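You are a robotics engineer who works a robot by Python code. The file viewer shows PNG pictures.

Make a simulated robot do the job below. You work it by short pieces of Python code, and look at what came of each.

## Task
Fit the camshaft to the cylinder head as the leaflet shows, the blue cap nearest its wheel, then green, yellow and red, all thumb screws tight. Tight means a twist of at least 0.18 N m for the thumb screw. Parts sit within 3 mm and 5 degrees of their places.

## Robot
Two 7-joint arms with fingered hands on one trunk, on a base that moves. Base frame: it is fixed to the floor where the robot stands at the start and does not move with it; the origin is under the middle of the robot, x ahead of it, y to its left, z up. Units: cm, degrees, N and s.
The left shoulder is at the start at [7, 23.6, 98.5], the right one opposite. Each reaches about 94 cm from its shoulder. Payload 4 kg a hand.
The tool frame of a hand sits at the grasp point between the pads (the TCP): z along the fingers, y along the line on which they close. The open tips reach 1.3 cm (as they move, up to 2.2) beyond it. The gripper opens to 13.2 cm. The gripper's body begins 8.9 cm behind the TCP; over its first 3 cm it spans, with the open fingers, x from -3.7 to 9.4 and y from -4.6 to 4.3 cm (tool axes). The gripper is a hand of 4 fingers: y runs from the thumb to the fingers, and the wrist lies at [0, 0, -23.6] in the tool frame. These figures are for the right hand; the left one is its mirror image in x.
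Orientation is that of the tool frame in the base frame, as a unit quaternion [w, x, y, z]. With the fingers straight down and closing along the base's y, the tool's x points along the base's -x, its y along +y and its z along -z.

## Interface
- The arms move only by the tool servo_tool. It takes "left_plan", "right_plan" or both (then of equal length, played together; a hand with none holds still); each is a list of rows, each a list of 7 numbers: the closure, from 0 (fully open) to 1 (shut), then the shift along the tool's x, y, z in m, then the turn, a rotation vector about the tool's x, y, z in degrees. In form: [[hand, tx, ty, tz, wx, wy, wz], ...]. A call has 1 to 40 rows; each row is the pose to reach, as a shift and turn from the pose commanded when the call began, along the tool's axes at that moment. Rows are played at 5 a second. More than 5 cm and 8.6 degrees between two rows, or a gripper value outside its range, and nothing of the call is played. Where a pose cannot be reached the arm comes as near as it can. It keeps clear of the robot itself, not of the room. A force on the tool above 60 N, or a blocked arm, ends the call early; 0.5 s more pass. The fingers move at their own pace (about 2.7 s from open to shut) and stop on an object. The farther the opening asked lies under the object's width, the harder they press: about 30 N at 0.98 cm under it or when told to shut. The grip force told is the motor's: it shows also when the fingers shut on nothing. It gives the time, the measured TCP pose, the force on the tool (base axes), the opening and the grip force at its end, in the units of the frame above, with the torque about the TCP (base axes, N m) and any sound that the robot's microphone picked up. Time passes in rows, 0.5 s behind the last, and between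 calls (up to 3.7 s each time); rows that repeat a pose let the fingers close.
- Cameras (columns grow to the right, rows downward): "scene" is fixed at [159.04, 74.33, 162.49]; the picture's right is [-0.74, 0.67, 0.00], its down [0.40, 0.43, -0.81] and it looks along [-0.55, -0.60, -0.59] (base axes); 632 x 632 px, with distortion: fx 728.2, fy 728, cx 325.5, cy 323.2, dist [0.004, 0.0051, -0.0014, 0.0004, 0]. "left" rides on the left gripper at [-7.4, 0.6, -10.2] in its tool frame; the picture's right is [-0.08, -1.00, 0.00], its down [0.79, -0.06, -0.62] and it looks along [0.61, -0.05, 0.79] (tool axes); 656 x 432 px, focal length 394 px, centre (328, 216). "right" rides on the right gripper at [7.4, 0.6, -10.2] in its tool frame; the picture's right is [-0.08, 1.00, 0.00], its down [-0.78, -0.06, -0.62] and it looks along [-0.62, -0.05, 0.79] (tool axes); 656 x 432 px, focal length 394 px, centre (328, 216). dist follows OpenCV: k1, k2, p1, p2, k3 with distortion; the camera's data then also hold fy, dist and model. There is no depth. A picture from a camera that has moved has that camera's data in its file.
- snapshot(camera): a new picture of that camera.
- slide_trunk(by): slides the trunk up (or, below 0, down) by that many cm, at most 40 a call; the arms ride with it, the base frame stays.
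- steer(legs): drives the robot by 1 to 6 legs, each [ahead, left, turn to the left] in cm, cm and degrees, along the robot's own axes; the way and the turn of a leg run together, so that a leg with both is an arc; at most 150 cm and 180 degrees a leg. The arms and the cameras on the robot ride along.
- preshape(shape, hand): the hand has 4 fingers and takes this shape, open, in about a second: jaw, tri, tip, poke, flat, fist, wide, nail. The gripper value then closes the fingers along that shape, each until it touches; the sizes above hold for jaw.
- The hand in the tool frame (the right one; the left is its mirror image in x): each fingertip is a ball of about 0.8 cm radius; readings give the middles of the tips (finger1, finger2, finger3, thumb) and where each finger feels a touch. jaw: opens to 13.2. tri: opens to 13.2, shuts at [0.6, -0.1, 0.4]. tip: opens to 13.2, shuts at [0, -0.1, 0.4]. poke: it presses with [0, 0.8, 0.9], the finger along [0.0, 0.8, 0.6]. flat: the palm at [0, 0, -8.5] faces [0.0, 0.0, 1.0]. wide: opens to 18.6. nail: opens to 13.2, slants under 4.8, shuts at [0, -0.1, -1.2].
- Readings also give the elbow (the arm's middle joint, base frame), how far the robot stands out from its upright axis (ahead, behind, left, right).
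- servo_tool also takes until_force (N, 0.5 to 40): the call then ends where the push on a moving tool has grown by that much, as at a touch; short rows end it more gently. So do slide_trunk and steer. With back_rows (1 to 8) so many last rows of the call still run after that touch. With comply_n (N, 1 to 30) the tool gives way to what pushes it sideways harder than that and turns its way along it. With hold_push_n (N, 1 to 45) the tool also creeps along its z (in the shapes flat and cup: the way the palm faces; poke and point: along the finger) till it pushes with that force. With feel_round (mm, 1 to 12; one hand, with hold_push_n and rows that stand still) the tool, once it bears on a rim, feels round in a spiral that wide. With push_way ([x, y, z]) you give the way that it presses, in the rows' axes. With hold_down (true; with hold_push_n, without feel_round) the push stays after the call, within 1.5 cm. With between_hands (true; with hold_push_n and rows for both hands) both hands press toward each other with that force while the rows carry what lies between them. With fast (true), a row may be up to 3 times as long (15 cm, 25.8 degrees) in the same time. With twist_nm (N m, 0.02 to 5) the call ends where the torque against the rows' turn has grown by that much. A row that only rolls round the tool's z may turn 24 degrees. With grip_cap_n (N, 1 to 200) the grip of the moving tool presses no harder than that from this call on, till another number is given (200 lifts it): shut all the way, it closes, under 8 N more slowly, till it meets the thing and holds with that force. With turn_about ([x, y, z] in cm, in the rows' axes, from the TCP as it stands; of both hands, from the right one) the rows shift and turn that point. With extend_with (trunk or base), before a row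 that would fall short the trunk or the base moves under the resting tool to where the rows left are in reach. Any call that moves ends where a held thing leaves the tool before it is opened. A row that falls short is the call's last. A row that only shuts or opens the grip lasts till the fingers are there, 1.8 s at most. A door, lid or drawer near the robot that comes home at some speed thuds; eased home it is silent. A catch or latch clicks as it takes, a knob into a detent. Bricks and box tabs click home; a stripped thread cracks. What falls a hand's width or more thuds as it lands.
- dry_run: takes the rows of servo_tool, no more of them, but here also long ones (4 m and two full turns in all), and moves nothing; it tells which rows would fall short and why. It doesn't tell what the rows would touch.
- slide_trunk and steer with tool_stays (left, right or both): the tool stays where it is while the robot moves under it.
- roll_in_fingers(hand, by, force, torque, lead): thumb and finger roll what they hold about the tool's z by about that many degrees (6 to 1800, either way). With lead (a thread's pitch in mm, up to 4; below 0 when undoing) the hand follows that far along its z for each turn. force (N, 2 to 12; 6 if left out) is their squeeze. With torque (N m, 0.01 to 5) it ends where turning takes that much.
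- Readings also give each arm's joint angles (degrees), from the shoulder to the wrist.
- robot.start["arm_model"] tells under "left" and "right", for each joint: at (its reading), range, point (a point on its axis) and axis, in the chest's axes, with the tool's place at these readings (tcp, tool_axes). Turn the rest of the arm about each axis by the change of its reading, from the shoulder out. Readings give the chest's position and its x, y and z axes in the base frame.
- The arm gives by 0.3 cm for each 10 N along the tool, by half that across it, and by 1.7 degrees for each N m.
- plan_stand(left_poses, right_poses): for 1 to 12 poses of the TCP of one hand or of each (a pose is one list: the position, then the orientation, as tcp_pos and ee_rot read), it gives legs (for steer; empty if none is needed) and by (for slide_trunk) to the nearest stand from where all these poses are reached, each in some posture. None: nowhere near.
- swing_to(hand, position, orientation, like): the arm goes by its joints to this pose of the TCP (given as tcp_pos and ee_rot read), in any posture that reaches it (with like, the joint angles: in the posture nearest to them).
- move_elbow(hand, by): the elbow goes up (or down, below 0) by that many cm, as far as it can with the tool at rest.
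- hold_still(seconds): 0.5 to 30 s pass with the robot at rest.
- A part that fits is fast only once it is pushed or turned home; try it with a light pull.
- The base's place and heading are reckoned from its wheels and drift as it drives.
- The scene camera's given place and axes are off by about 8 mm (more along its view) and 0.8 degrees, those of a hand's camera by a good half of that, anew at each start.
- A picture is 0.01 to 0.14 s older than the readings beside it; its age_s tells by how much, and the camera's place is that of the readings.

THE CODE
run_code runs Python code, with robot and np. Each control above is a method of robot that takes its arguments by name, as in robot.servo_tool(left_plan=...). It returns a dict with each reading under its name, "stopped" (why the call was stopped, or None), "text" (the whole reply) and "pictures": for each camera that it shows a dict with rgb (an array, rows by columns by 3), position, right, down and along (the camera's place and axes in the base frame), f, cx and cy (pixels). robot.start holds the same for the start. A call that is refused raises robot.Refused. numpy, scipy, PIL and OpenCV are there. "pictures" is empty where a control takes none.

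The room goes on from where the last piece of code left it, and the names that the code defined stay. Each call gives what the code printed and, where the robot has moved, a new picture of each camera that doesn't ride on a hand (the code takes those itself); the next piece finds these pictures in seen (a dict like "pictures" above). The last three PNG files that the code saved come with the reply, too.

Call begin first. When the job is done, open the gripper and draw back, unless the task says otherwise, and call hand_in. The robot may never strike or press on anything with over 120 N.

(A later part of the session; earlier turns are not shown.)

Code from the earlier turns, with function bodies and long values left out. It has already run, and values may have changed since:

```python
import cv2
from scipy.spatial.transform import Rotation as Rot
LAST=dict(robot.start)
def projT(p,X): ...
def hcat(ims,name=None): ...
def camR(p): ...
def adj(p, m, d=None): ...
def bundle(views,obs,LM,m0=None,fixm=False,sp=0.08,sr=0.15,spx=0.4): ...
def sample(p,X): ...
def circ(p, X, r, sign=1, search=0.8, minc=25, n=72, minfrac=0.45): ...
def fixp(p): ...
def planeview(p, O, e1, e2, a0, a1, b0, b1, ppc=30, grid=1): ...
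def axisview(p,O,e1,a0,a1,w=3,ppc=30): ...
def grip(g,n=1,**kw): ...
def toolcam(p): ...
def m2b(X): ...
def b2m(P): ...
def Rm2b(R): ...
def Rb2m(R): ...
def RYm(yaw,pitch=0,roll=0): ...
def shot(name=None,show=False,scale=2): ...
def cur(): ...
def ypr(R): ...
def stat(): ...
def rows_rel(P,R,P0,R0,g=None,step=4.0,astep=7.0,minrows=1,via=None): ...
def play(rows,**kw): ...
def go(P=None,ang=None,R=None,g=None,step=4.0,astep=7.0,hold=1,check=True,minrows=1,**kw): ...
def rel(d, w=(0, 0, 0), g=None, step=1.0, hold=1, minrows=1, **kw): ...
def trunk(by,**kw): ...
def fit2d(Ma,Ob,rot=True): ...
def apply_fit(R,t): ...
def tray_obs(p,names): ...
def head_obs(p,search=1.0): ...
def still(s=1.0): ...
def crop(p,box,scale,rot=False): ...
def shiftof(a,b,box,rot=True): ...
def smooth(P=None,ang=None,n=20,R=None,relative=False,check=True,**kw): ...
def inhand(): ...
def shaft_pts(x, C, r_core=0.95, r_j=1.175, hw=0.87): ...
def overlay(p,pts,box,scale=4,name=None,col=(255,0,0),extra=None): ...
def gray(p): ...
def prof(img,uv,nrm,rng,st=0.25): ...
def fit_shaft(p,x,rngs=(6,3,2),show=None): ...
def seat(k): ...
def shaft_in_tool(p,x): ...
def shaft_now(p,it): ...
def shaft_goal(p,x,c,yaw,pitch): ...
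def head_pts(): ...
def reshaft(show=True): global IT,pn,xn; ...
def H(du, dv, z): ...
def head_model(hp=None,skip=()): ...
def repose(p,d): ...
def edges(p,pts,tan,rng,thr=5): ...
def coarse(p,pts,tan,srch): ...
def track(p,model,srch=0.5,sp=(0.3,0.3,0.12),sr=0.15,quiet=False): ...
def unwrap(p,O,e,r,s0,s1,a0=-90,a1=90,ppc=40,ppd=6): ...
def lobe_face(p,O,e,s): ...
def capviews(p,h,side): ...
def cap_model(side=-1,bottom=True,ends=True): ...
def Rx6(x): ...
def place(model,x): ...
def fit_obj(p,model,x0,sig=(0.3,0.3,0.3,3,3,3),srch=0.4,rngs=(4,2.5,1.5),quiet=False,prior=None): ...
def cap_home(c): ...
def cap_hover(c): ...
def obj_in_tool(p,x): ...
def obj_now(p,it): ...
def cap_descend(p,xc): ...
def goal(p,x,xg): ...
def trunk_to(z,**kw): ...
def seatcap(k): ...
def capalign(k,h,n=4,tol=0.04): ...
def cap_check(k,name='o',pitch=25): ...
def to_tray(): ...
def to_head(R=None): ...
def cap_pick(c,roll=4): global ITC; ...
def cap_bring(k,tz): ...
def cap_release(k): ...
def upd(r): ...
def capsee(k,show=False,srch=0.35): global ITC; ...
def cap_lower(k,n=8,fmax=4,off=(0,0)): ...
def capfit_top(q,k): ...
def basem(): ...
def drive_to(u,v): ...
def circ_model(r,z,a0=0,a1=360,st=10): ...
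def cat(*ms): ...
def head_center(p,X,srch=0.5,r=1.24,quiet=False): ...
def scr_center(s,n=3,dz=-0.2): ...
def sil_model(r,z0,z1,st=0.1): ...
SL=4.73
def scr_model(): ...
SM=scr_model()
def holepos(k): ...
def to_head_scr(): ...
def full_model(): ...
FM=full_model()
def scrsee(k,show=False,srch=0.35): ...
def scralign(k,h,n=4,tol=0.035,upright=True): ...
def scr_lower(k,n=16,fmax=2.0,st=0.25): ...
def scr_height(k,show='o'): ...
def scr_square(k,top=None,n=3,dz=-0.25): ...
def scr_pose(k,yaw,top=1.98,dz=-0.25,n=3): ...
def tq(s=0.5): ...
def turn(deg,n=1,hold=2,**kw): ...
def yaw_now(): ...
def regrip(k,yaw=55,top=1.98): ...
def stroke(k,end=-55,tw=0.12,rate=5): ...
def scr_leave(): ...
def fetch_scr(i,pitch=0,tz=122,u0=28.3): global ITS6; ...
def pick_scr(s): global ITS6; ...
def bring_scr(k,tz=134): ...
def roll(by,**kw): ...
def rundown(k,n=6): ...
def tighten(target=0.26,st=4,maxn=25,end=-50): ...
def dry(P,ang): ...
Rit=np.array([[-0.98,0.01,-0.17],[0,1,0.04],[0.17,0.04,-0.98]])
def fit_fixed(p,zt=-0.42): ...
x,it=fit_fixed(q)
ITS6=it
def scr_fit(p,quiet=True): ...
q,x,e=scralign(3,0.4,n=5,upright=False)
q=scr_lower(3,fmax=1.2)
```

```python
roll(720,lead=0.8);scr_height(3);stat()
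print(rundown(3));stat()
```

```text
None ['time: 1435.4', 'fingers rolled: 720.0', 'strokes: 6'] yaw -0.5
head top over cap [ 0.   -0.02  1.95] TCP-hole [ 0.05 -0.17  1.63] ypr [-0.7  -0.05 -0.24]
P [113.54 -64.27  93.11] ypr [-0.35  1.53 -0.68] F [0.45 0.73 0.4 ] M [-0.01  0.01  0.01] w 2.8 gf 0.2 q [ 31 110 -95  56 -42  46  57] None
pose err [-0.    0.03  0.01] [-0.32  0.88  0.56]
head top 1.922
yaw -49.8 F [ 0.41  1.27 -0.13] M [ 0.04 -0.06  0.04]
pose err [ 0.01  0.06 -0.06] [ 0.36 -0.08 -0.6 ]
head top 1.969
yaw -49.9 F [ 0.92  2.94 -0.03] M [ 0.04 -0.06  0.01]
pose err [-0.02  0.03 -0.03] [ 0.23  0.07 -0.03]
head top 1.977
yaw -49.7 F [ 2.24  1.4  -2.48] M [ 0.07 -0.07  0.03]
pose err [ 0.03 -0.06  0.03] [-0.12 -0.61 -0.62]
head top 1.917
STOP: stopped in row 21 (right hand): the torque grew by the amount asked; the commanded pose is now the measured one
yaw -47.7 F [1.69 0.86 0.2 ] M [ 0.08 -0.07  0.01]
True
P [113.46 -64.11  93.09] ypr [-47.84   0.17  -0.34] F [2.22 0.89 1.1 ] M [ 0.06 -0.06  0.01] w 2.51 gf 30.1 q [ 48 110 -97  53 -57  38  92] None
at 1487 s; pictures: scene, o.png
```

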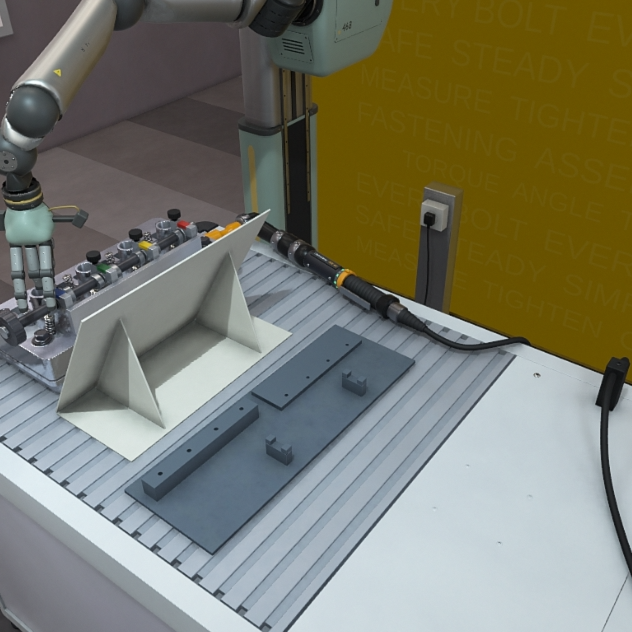

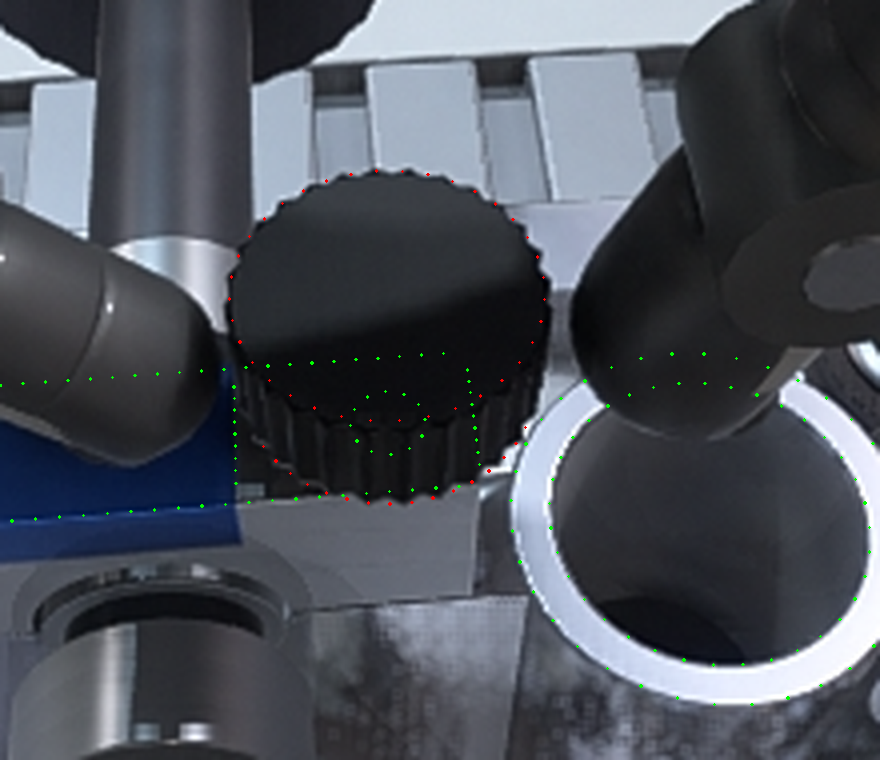

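```python
print(LAST['text']);p=shot('a',True)
```

```text
time: 1487.4
left_tcp_pos: [9.96, -16.52, 132.14]
left_ee_rot: [0.001, 0.777, -0.629, 0.001]
left_wrist_force: [0.0, 0.5, -0.5]
left_mean force: [0.0, 0.01, -0.17]
left_moment: [0.0, 0.01, 0.0]
left_gripper_width: 13.16
left_grasp_force: 0.0
left_shape: jaw
left_fingertips: [[-2.29, 7.38, 0.48], [0.08, 7.36, 0.5], [2.24, 7.38, 0.51], [0.04, -7.52, 0.32]]
left_joint angles: [157.6, 14.3, -143.9, 84.0, -78.8, 65.5, -137.0]
left_elbow: [6.95, -47.4, 158.33]
right_tcp_pos: [124.37, -39.91, 93.09]
right_ee_rot: [-0.002, 0.313, 0.95, -0.003]
right_wrist_force: [2.0, 1.3, 1.1]
right_mean force: [1.58, 1.34, 0.59]
right_moment: [0.07, -0.05, 0.01]
right_gripper_width: 2.51
right_grasp_force: 30.1
right_shape: tip
right_fingertips: [[2.39, 7.79, 0.4], [0.06, 1.8, 0.26], [-2.29, 7.89, 0.37], [0.0, -1.88, 0.28]]
right_touch: [-, [0.02, 1.25, 0.32], -, [0.01, -1.38, 0.21]]
right_joint angles: [47.9, 109.6, -96.8, 52.9, -57.0, 37.7, 92.5]
right_elbow: [97.19, -50.5, 133.24]
trunk travel left (down, up): [-75.8, 18.2]
robot x, y, heading: [41.4, -62.53, 102.0]
stands out: [61.8, 28.8, 37.9, 94.5]
chest position: [41.64, -62.21, 128.01]
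chest axes: [[-0.2103, 0.9776, -0.0018], [-0.9776, -0.2103, 0.0024], [0.002, 0.0022, 1.0]]
at 1487 s; pictures: a.png
```

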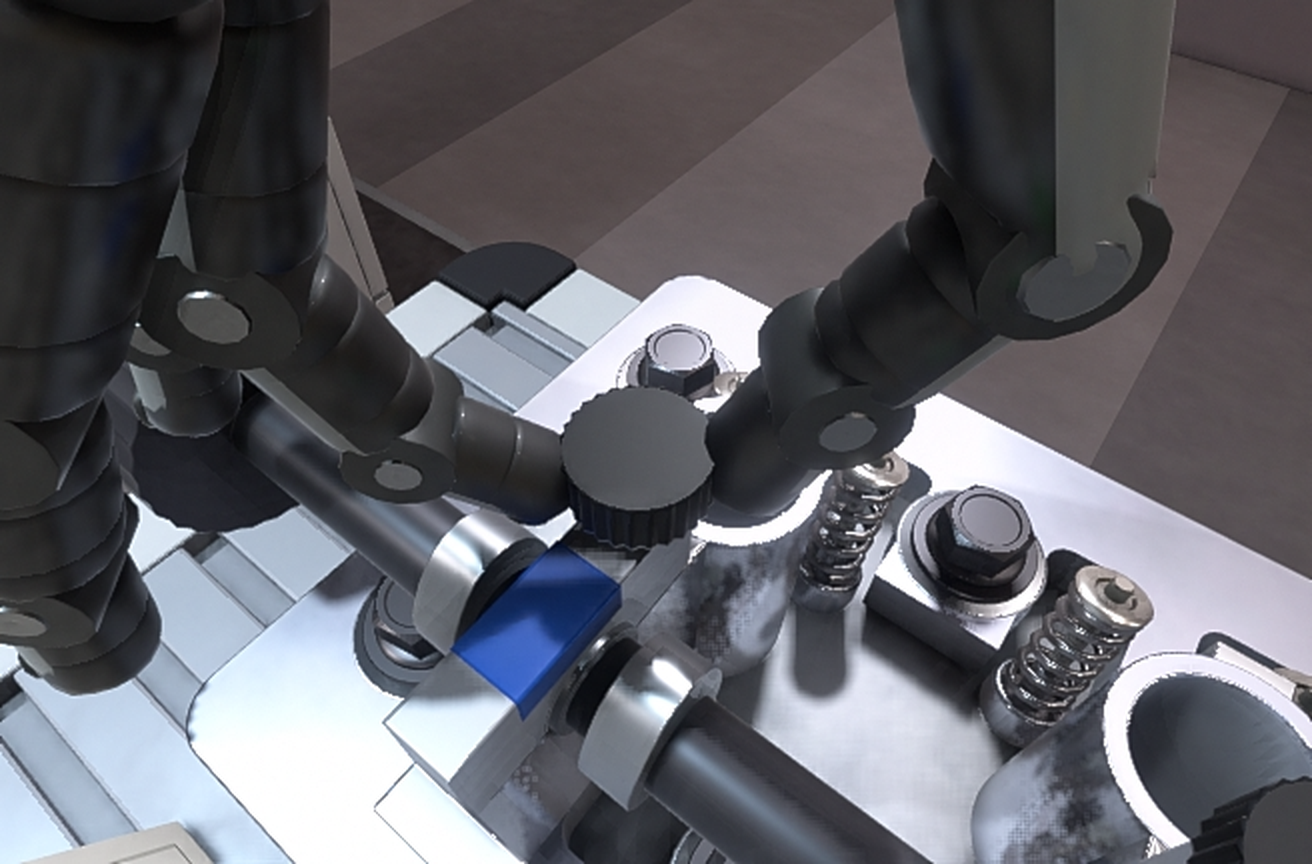

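```python
regrip(3,50,top=1.95);print(tq());m=tighten(end=-30);print(tq());stat();print(LAST['right_touch'])
```

```text
pose err [-0.   -0.03  0.  ] [ 0.38 -0.58 -0.42]
head top 1.894
(array([ 1.04, -0.56,  0.03]), array([0.02, 0.03, 0.  ]))
turned 64 [0.09, 0.12, 0.135, 0.12, 0.145, 0.165, 0.16, 0.195, 0.185, 0.19, 0.22, 0.24, 0.225, 0.26, 0.255, 0.29] F [ 2.71 -1.21  0.24] yaw -13.5
(array([ 3.05, -1.35, -0.14]), array([0.07, 0.01, 0.25]))
P [113.59 -64.2   93.04] ypr [-13.45   0.29  -0.34] F [ 2.65 -1.55  0.5 ] M [ 0.06 -0.    0.24] w 1.97 gf 30.5 q [ 39 111 -96  56 -48  42  66] None
[None, [-0.03, 1.16, 0.48], None, [-0.01, -1.36, 0.35]]
at 1527 s; pictures: scene
```

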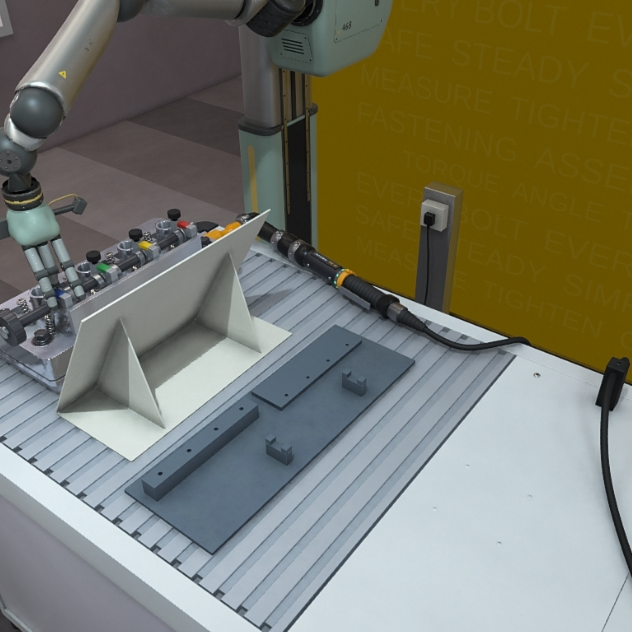

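```python
scr_leave()
def recheck(k,tz):
    h=holepos(k);P,_=cur();go([P[0],-64,98],8,step=2);go([(P[0]+h[0])/2,-64,99],8,step=3);trunk_to(tz,tool_stays='right');go([h[0],h[1],97.5],8,step=3)
    p=shot();q=track(p,FM,srch=0.8,quiet=True);apply_fit(np.eye(3),-q['d'][:3]*[1,1,0])
    go([h[0],h[1],95],8,step=1,until_force=3)
    regrip(k,8,top=1.95);a=crop(shot(),(250,170,400,320),3,True)
    print(tq());m=tighten(target=0.23,st=2,maxn=14,end=-25);b=crop(shot(),(250,170,400,320),3,True);hcat([a,b],'o');print(LAST['right_touch'])
recheck(2,134)
```

```text
pose err [-0.03  0.04 -0.03] [-0.13  0.01  0.06]
head top 1.809
(array([-0.9 , -1.79, -0.16]), array([0.06, 0.01, 0.08]))
turned 18 [0.155, 0.22, 0.22, 0.18, 0.18, 0.22, 0.22, 0.215, 0.247] F [ 1.9  -2.21 -0.01] yaw -9.5
[None, [-0.03, 1.23, 0.38], None, [0.02, -1.3, 0.31]]
at 1564 s; pictures: scene, o.png
```

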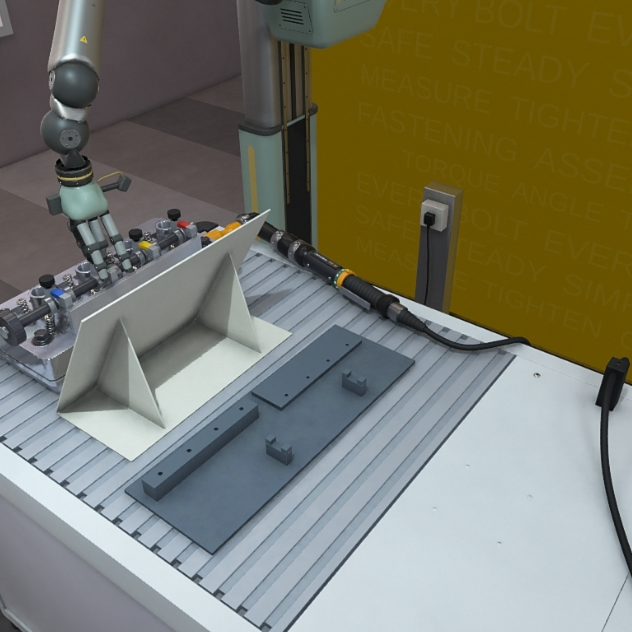

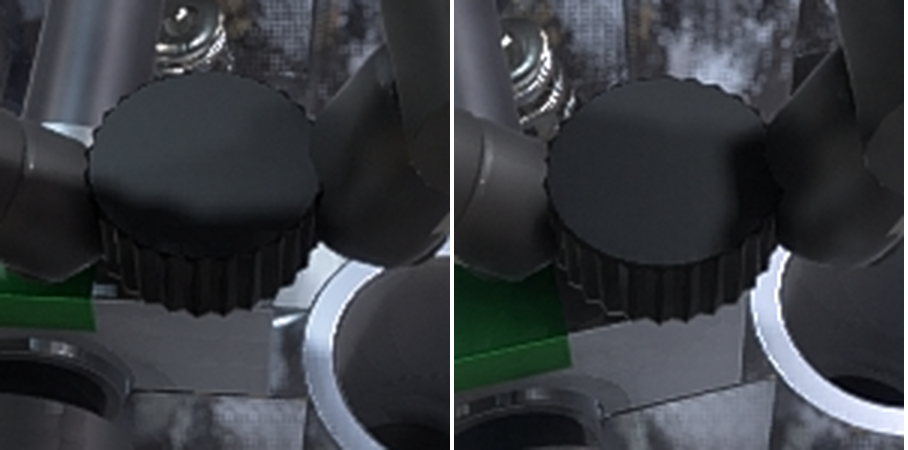

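```python
def knurl(p,k,top=1.93):
    # unwrap the side of the head: angle in the map frame against height
    q=track(p,FM,srch=0.35,quiet=True);h=holepos(k)
    x=fit_obj(q,cat(circ_model(1.24,0),circ_model(1.25,-1.2,120,245,8)),np.r_[h+[0,0,top],0,0,0],sig=(0.1,0.1,0.003,0.01,0.01,0.01),srch=0.1,rngs=(4,2),quiet=True)
    th=np.radians(np.arange(130,230,0.25));zs=np.linspace(-0.15,-1.35,40)
    g=p['rgb'].astype(np.float32).mean(2);out=np.zeros((len(zs),len(th)),np.float32)
    for i,z in enumerate(zs):
        uv=np.array([projT(q,x[:3]+[1.24*np.cos(t),1.24*np.sin(t),z]) for t in th],np.float32).reshape(-1,2)
        out[i]=cv2.remap(g,uv[None,:,0],uv[None,:,1],cv2.INTER_CUBIC)[0]
    return out
import cv2
from PIL import Image
def kshow(L,name='k'):
    im=np.vstack([np.vstack([np.clip(a*4,0,255),np.full((2,a.shape[1]),255)]) for a in L]).astype(np.uint8)
    Image.fromarray(im).resize((im.shape[1]*3,im.shape[0]*2)).save(name+'.png')
L=[knurl(shot(),2)];print(yaw_now(),tq()[1])
for i in range(4):
    turn(2,n=2);ms=[float(tq()[1][2]) for _ in range(3)];L.append(knurl(shot(),2));print(round(yaw_now(),1),ms,LAST['right_grasp_force'])
    if np.mean(ms)>0.28:break
kshow(L)
```

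```text
-9.520880614033466 [ 0.01 -0.01  0.26]
-11.5 [0.24999999999999994, 0.2899999999999999, 0.2799999999999999] 30.0
-13.4 [0.24999999999999994, 0.30499999999999994, 0.2699999999999999] 30.0
-15.4 [0.25999999999999995, 0.25999999999999995, 0.2799999999999999] 29.7
-17.3 [0.26499999999999996, 0.26999999999999996, 0.27999999999999997] 30.5
at 1581 s; pictures: scene, k.png
```

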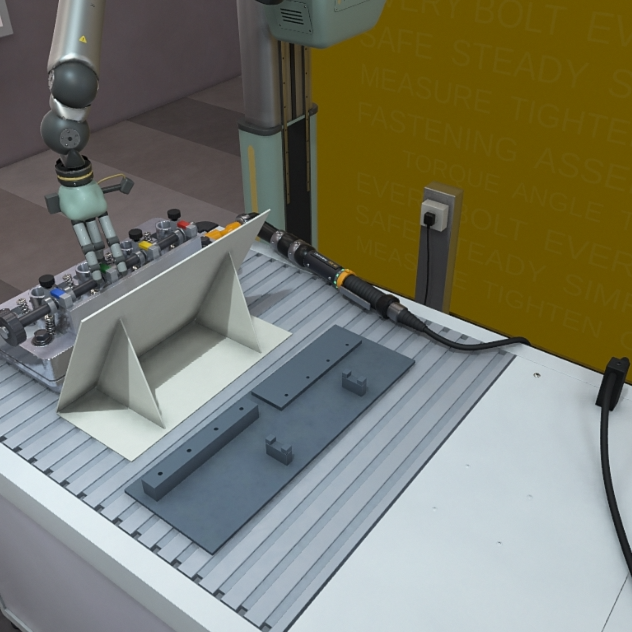

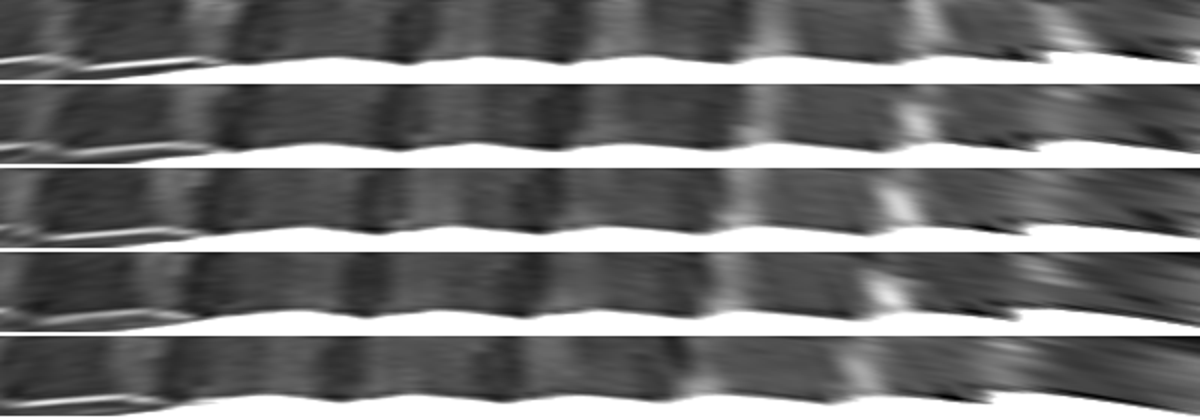

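```python
scr_leave()
def recheck(k,tz,target=0.265,maxn=18,y0=15):
    h=holepos(k);P,_=cur();go([P[0],-64,98],y0,step=2);go([(P[0]+h[0])/2,-64,99],y0,step=3);trunk_to(tz,tool_stays='right');go([h[0],h[1],97.5],y0,step=3)
    p=shot();q=track(p,FM,srch=0.8,quiet=True);apply_fit(np.eye(3),-q['d'][:3]*[1,1,0])
    go([h[0],h[1],95],y0,step=1,until_force=3)
    grip(0.7,2);scr_pose(k,y0,top=1.93);L=[knurl(shot(),k)];print('free',tq()[1],LAST['time'] if 'time' in LAST else '')
    grip(0.78,1,grip_cap_n=30);grip(1.0,3);L.append(knurl(shot(),k));print('gripped',tq()[1])
    for i in range(maxn):
        turn(2,n=2);ms=[float(tq()[1][2]) for _ in range(2)];L.append(knurl(shot(),k));print(round(yaw_now(),1),round(np.mean(ms),3),end=' | ')
        if np.mean(ms)>=target:break
    print(LAST['right_touch']);kshow(L);return L
L=recheck(1,137)
```

```text
pose err [-0.01  0.06  0.03] [0.28 0.06 0.29]
free [-0.04  0.    0.  ] 1594.1
gripped [ 0.02  0.01 -0.03]
12.8 -0.005 | 11.0 0.05 | 9.5 0.1 | 7.2 0.187 | 5.3 0.23 | 3.5 0.277 | [None, [0.01, 1.26, 0.44], None, [0.02, -1.35, 0.35]]
at 1615 s; pictures: scene, k.png
```

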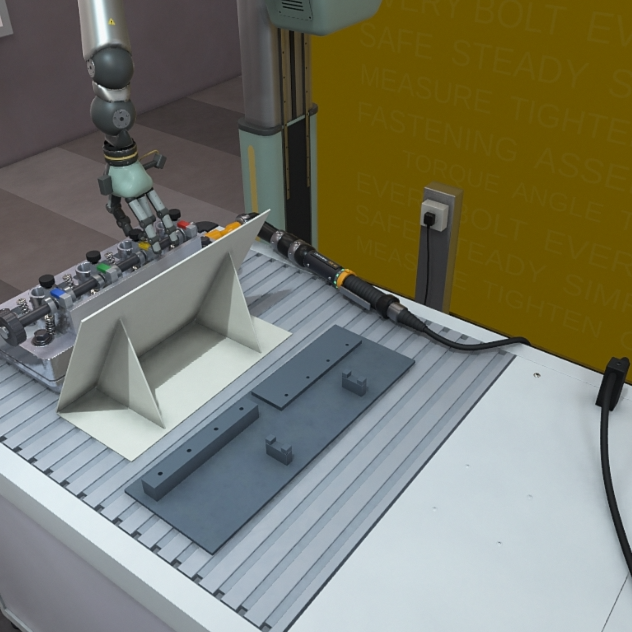

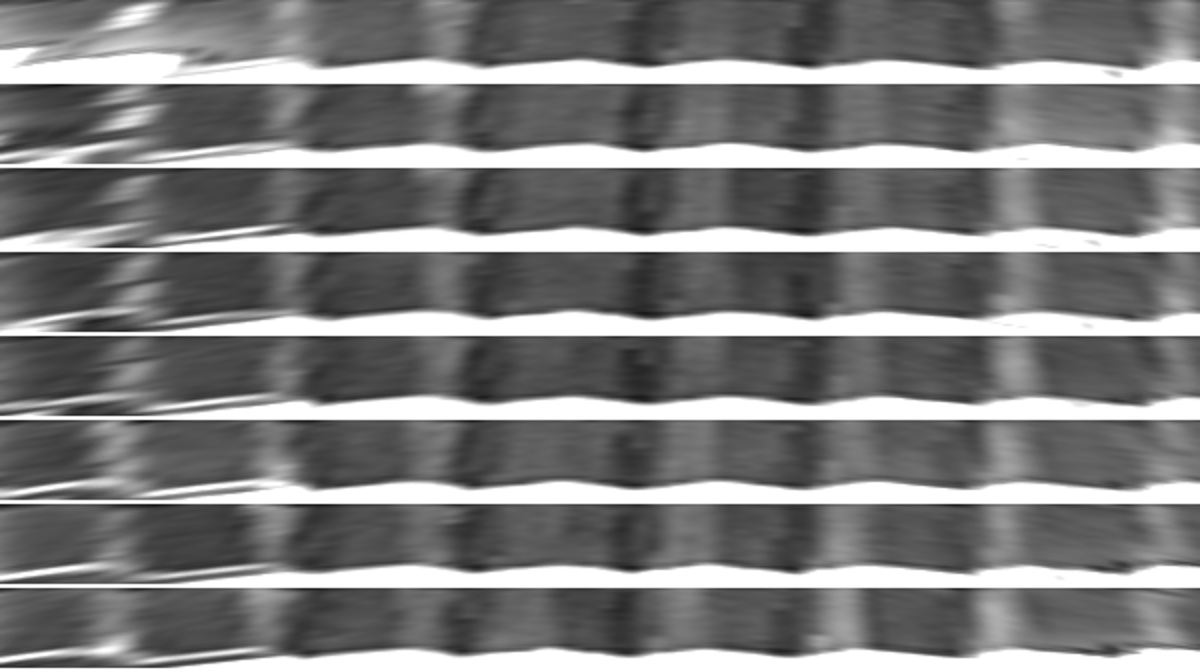

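```python
scr_leave();L=recheck(0,139,target=0.25)
```

```text
pose err [ 0.04 -0.02  0.01] [-0.19 -0.01  0.02]
free [-0.    0.01 -0.02] 1628.4
gripped [ 0.04  0.01 -0.06]
13.0 0.037 | 11.0 0.12 | 9.2 0.205 | 7.5 0.237 | 5.6 0.267 | [None, [0.02, 1.27, 0.54], None, [0.07, -1.37, 0.3]]
at 1647 s; pictures: scene, k.png
```

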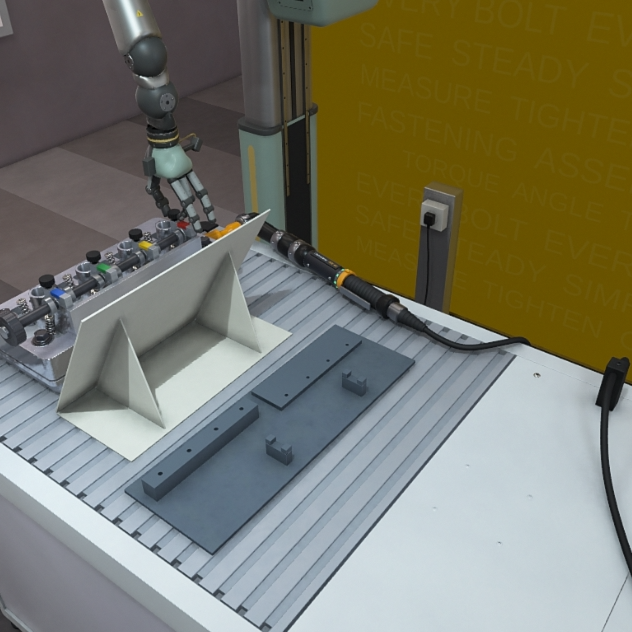

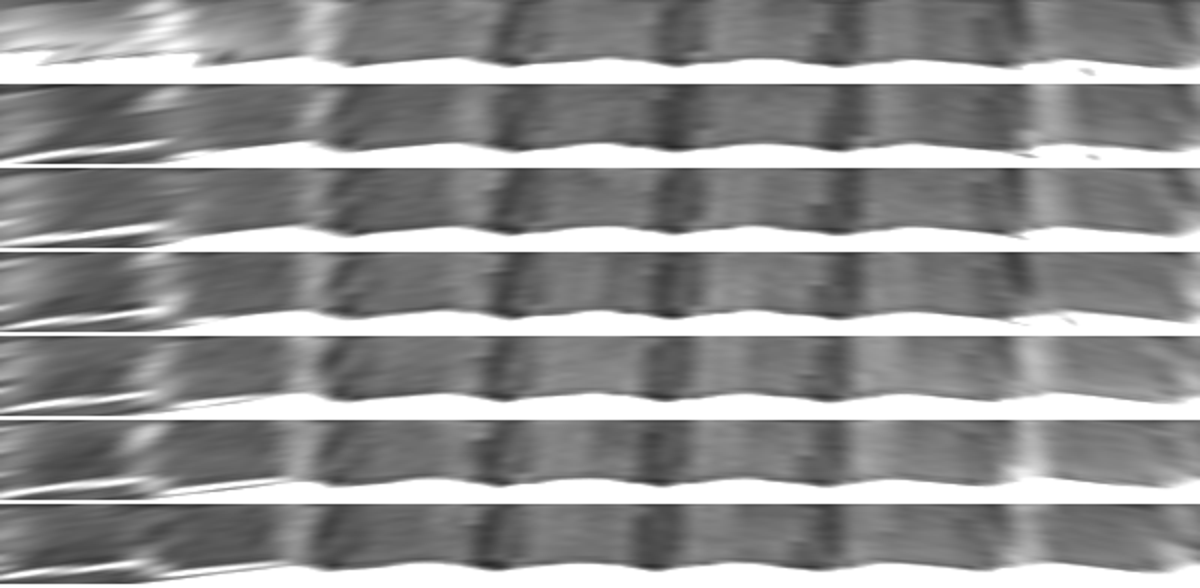

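```python
scr_leave();L=recheck(2,134,target=0.255)
```

```text
pose err [-0.01  0.04  0.02] [-0.25 -0.1   0.09]
free [ 0.01 -0.01 -0.01] 1660.4
gripped [ 0.04  0.03 -0.01]
12.9 0.03 | 10.9 0.102 | 9.5 0.18 | 7.3 0.225 | 5.2 0.245 | 3.4 0.282 | [None, [0.0, 1.3, 0.44], None, [-0.01, -1.32, 0.3]]
at 1682 s; pictures: scene, k.png
```

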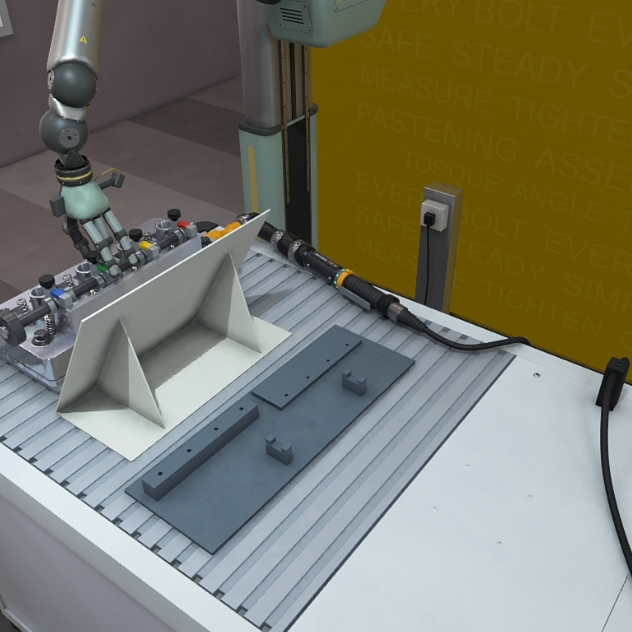

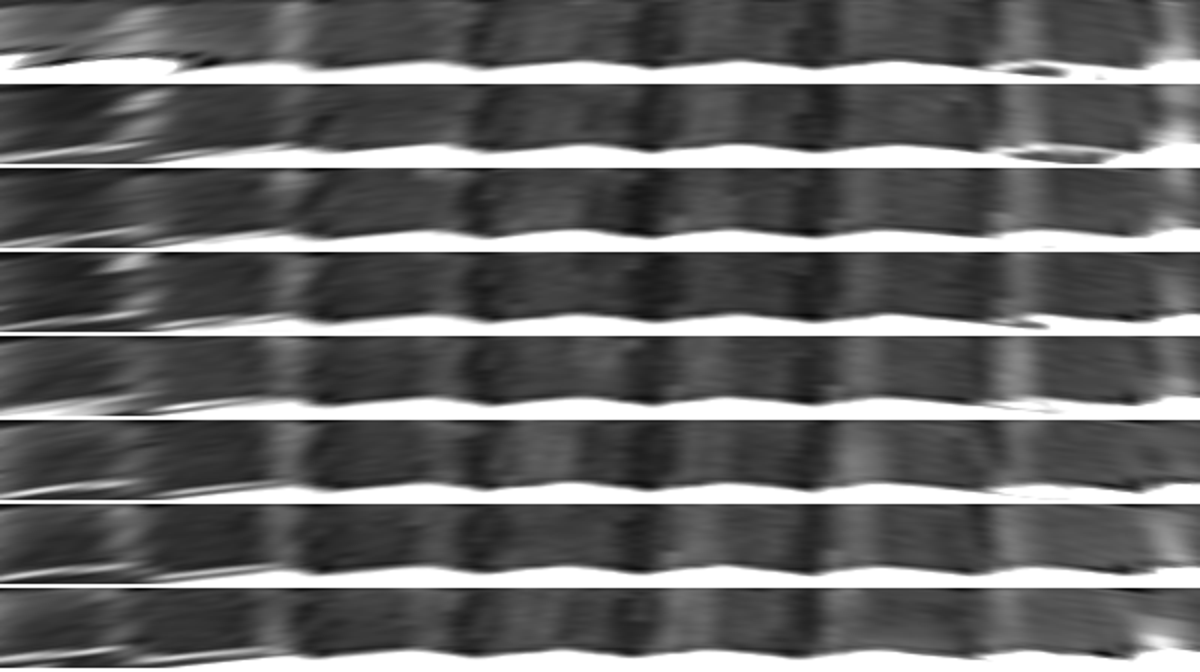

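```python
scr_leave();L=recheck(3,128,target=0.25)
```

```text
pose err [0.09 0.06 0.05] [-0.48 -0.08 -0.44]
free [0.01 0.03 0.02] 1697.4
gripped [ 0.05 -0.01 -0.04]
12.8 0.06 | 10.7 0.142 | 9.0 0.215 | 7.2 0.282 | [None, [-0.03, 1.17, 0.37], None, [-0.03, -1.34, 0.28]]
at 1713 s; pictures: scene, k.png
```

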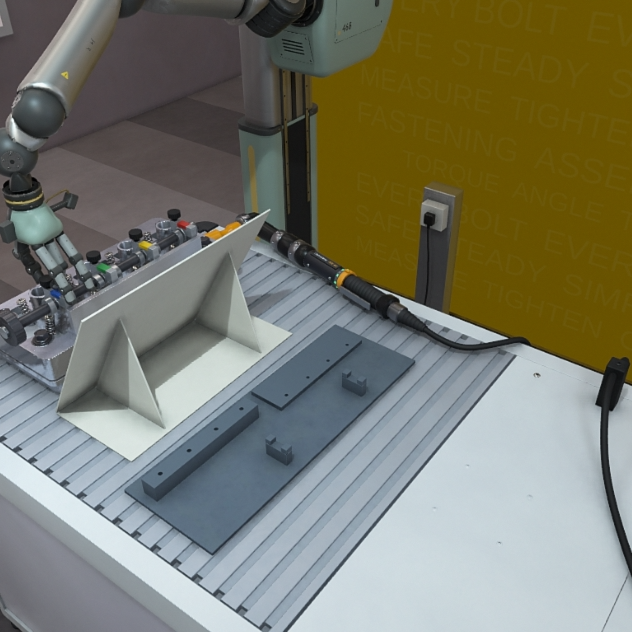

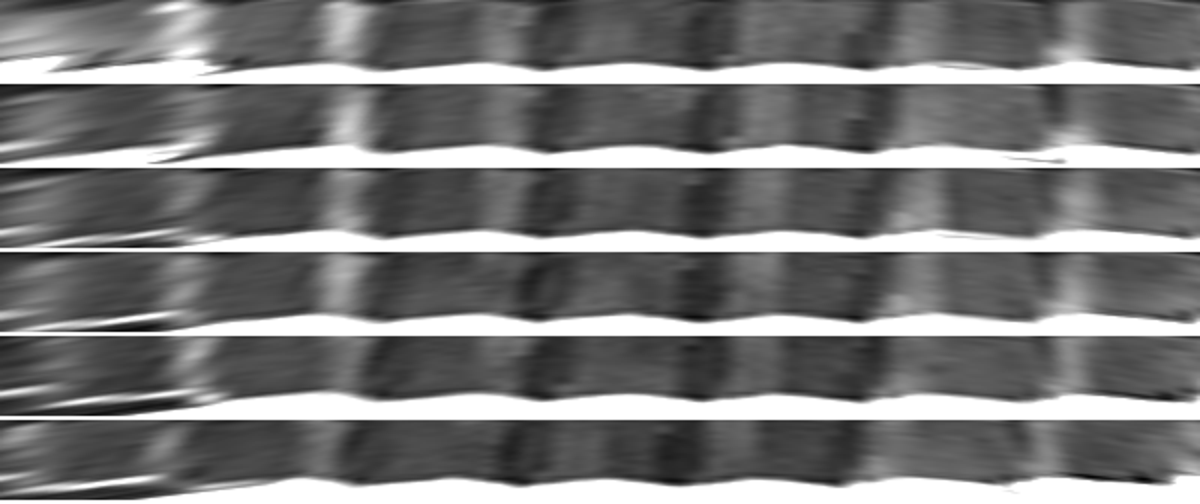

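```python
scr_leave();go([112,-64,101],0,step=2);grip(0.3,4)
go([104,-64,106],0,step=3);trunk_to(138,tool_stays='right');p1=shot('f1',True)
go([90,-64,106],0,step=3);p2=shot('f2',True)
q=track(p2,FM,srch=0.6)
go([82,-64,104],0,step=3);p3=shot('f3',True);stat()
```

```text
track d [ 0.22  0.26  0.3  -0.67 -0.   -0.09] inl 397 / 478
P [ 81.95 -64.05 104.3 ] ypr [-0.14 -0.08  0.26] F [0.31 0.04 1.2 ] M [ 0.03 -0.05  0.  ] w 9.09 gf 0.0 q [ 50 146 -96 135 -46   4  80] None
at 1727 s; pictures: scene, f1.png, f2.png, f3.png
```

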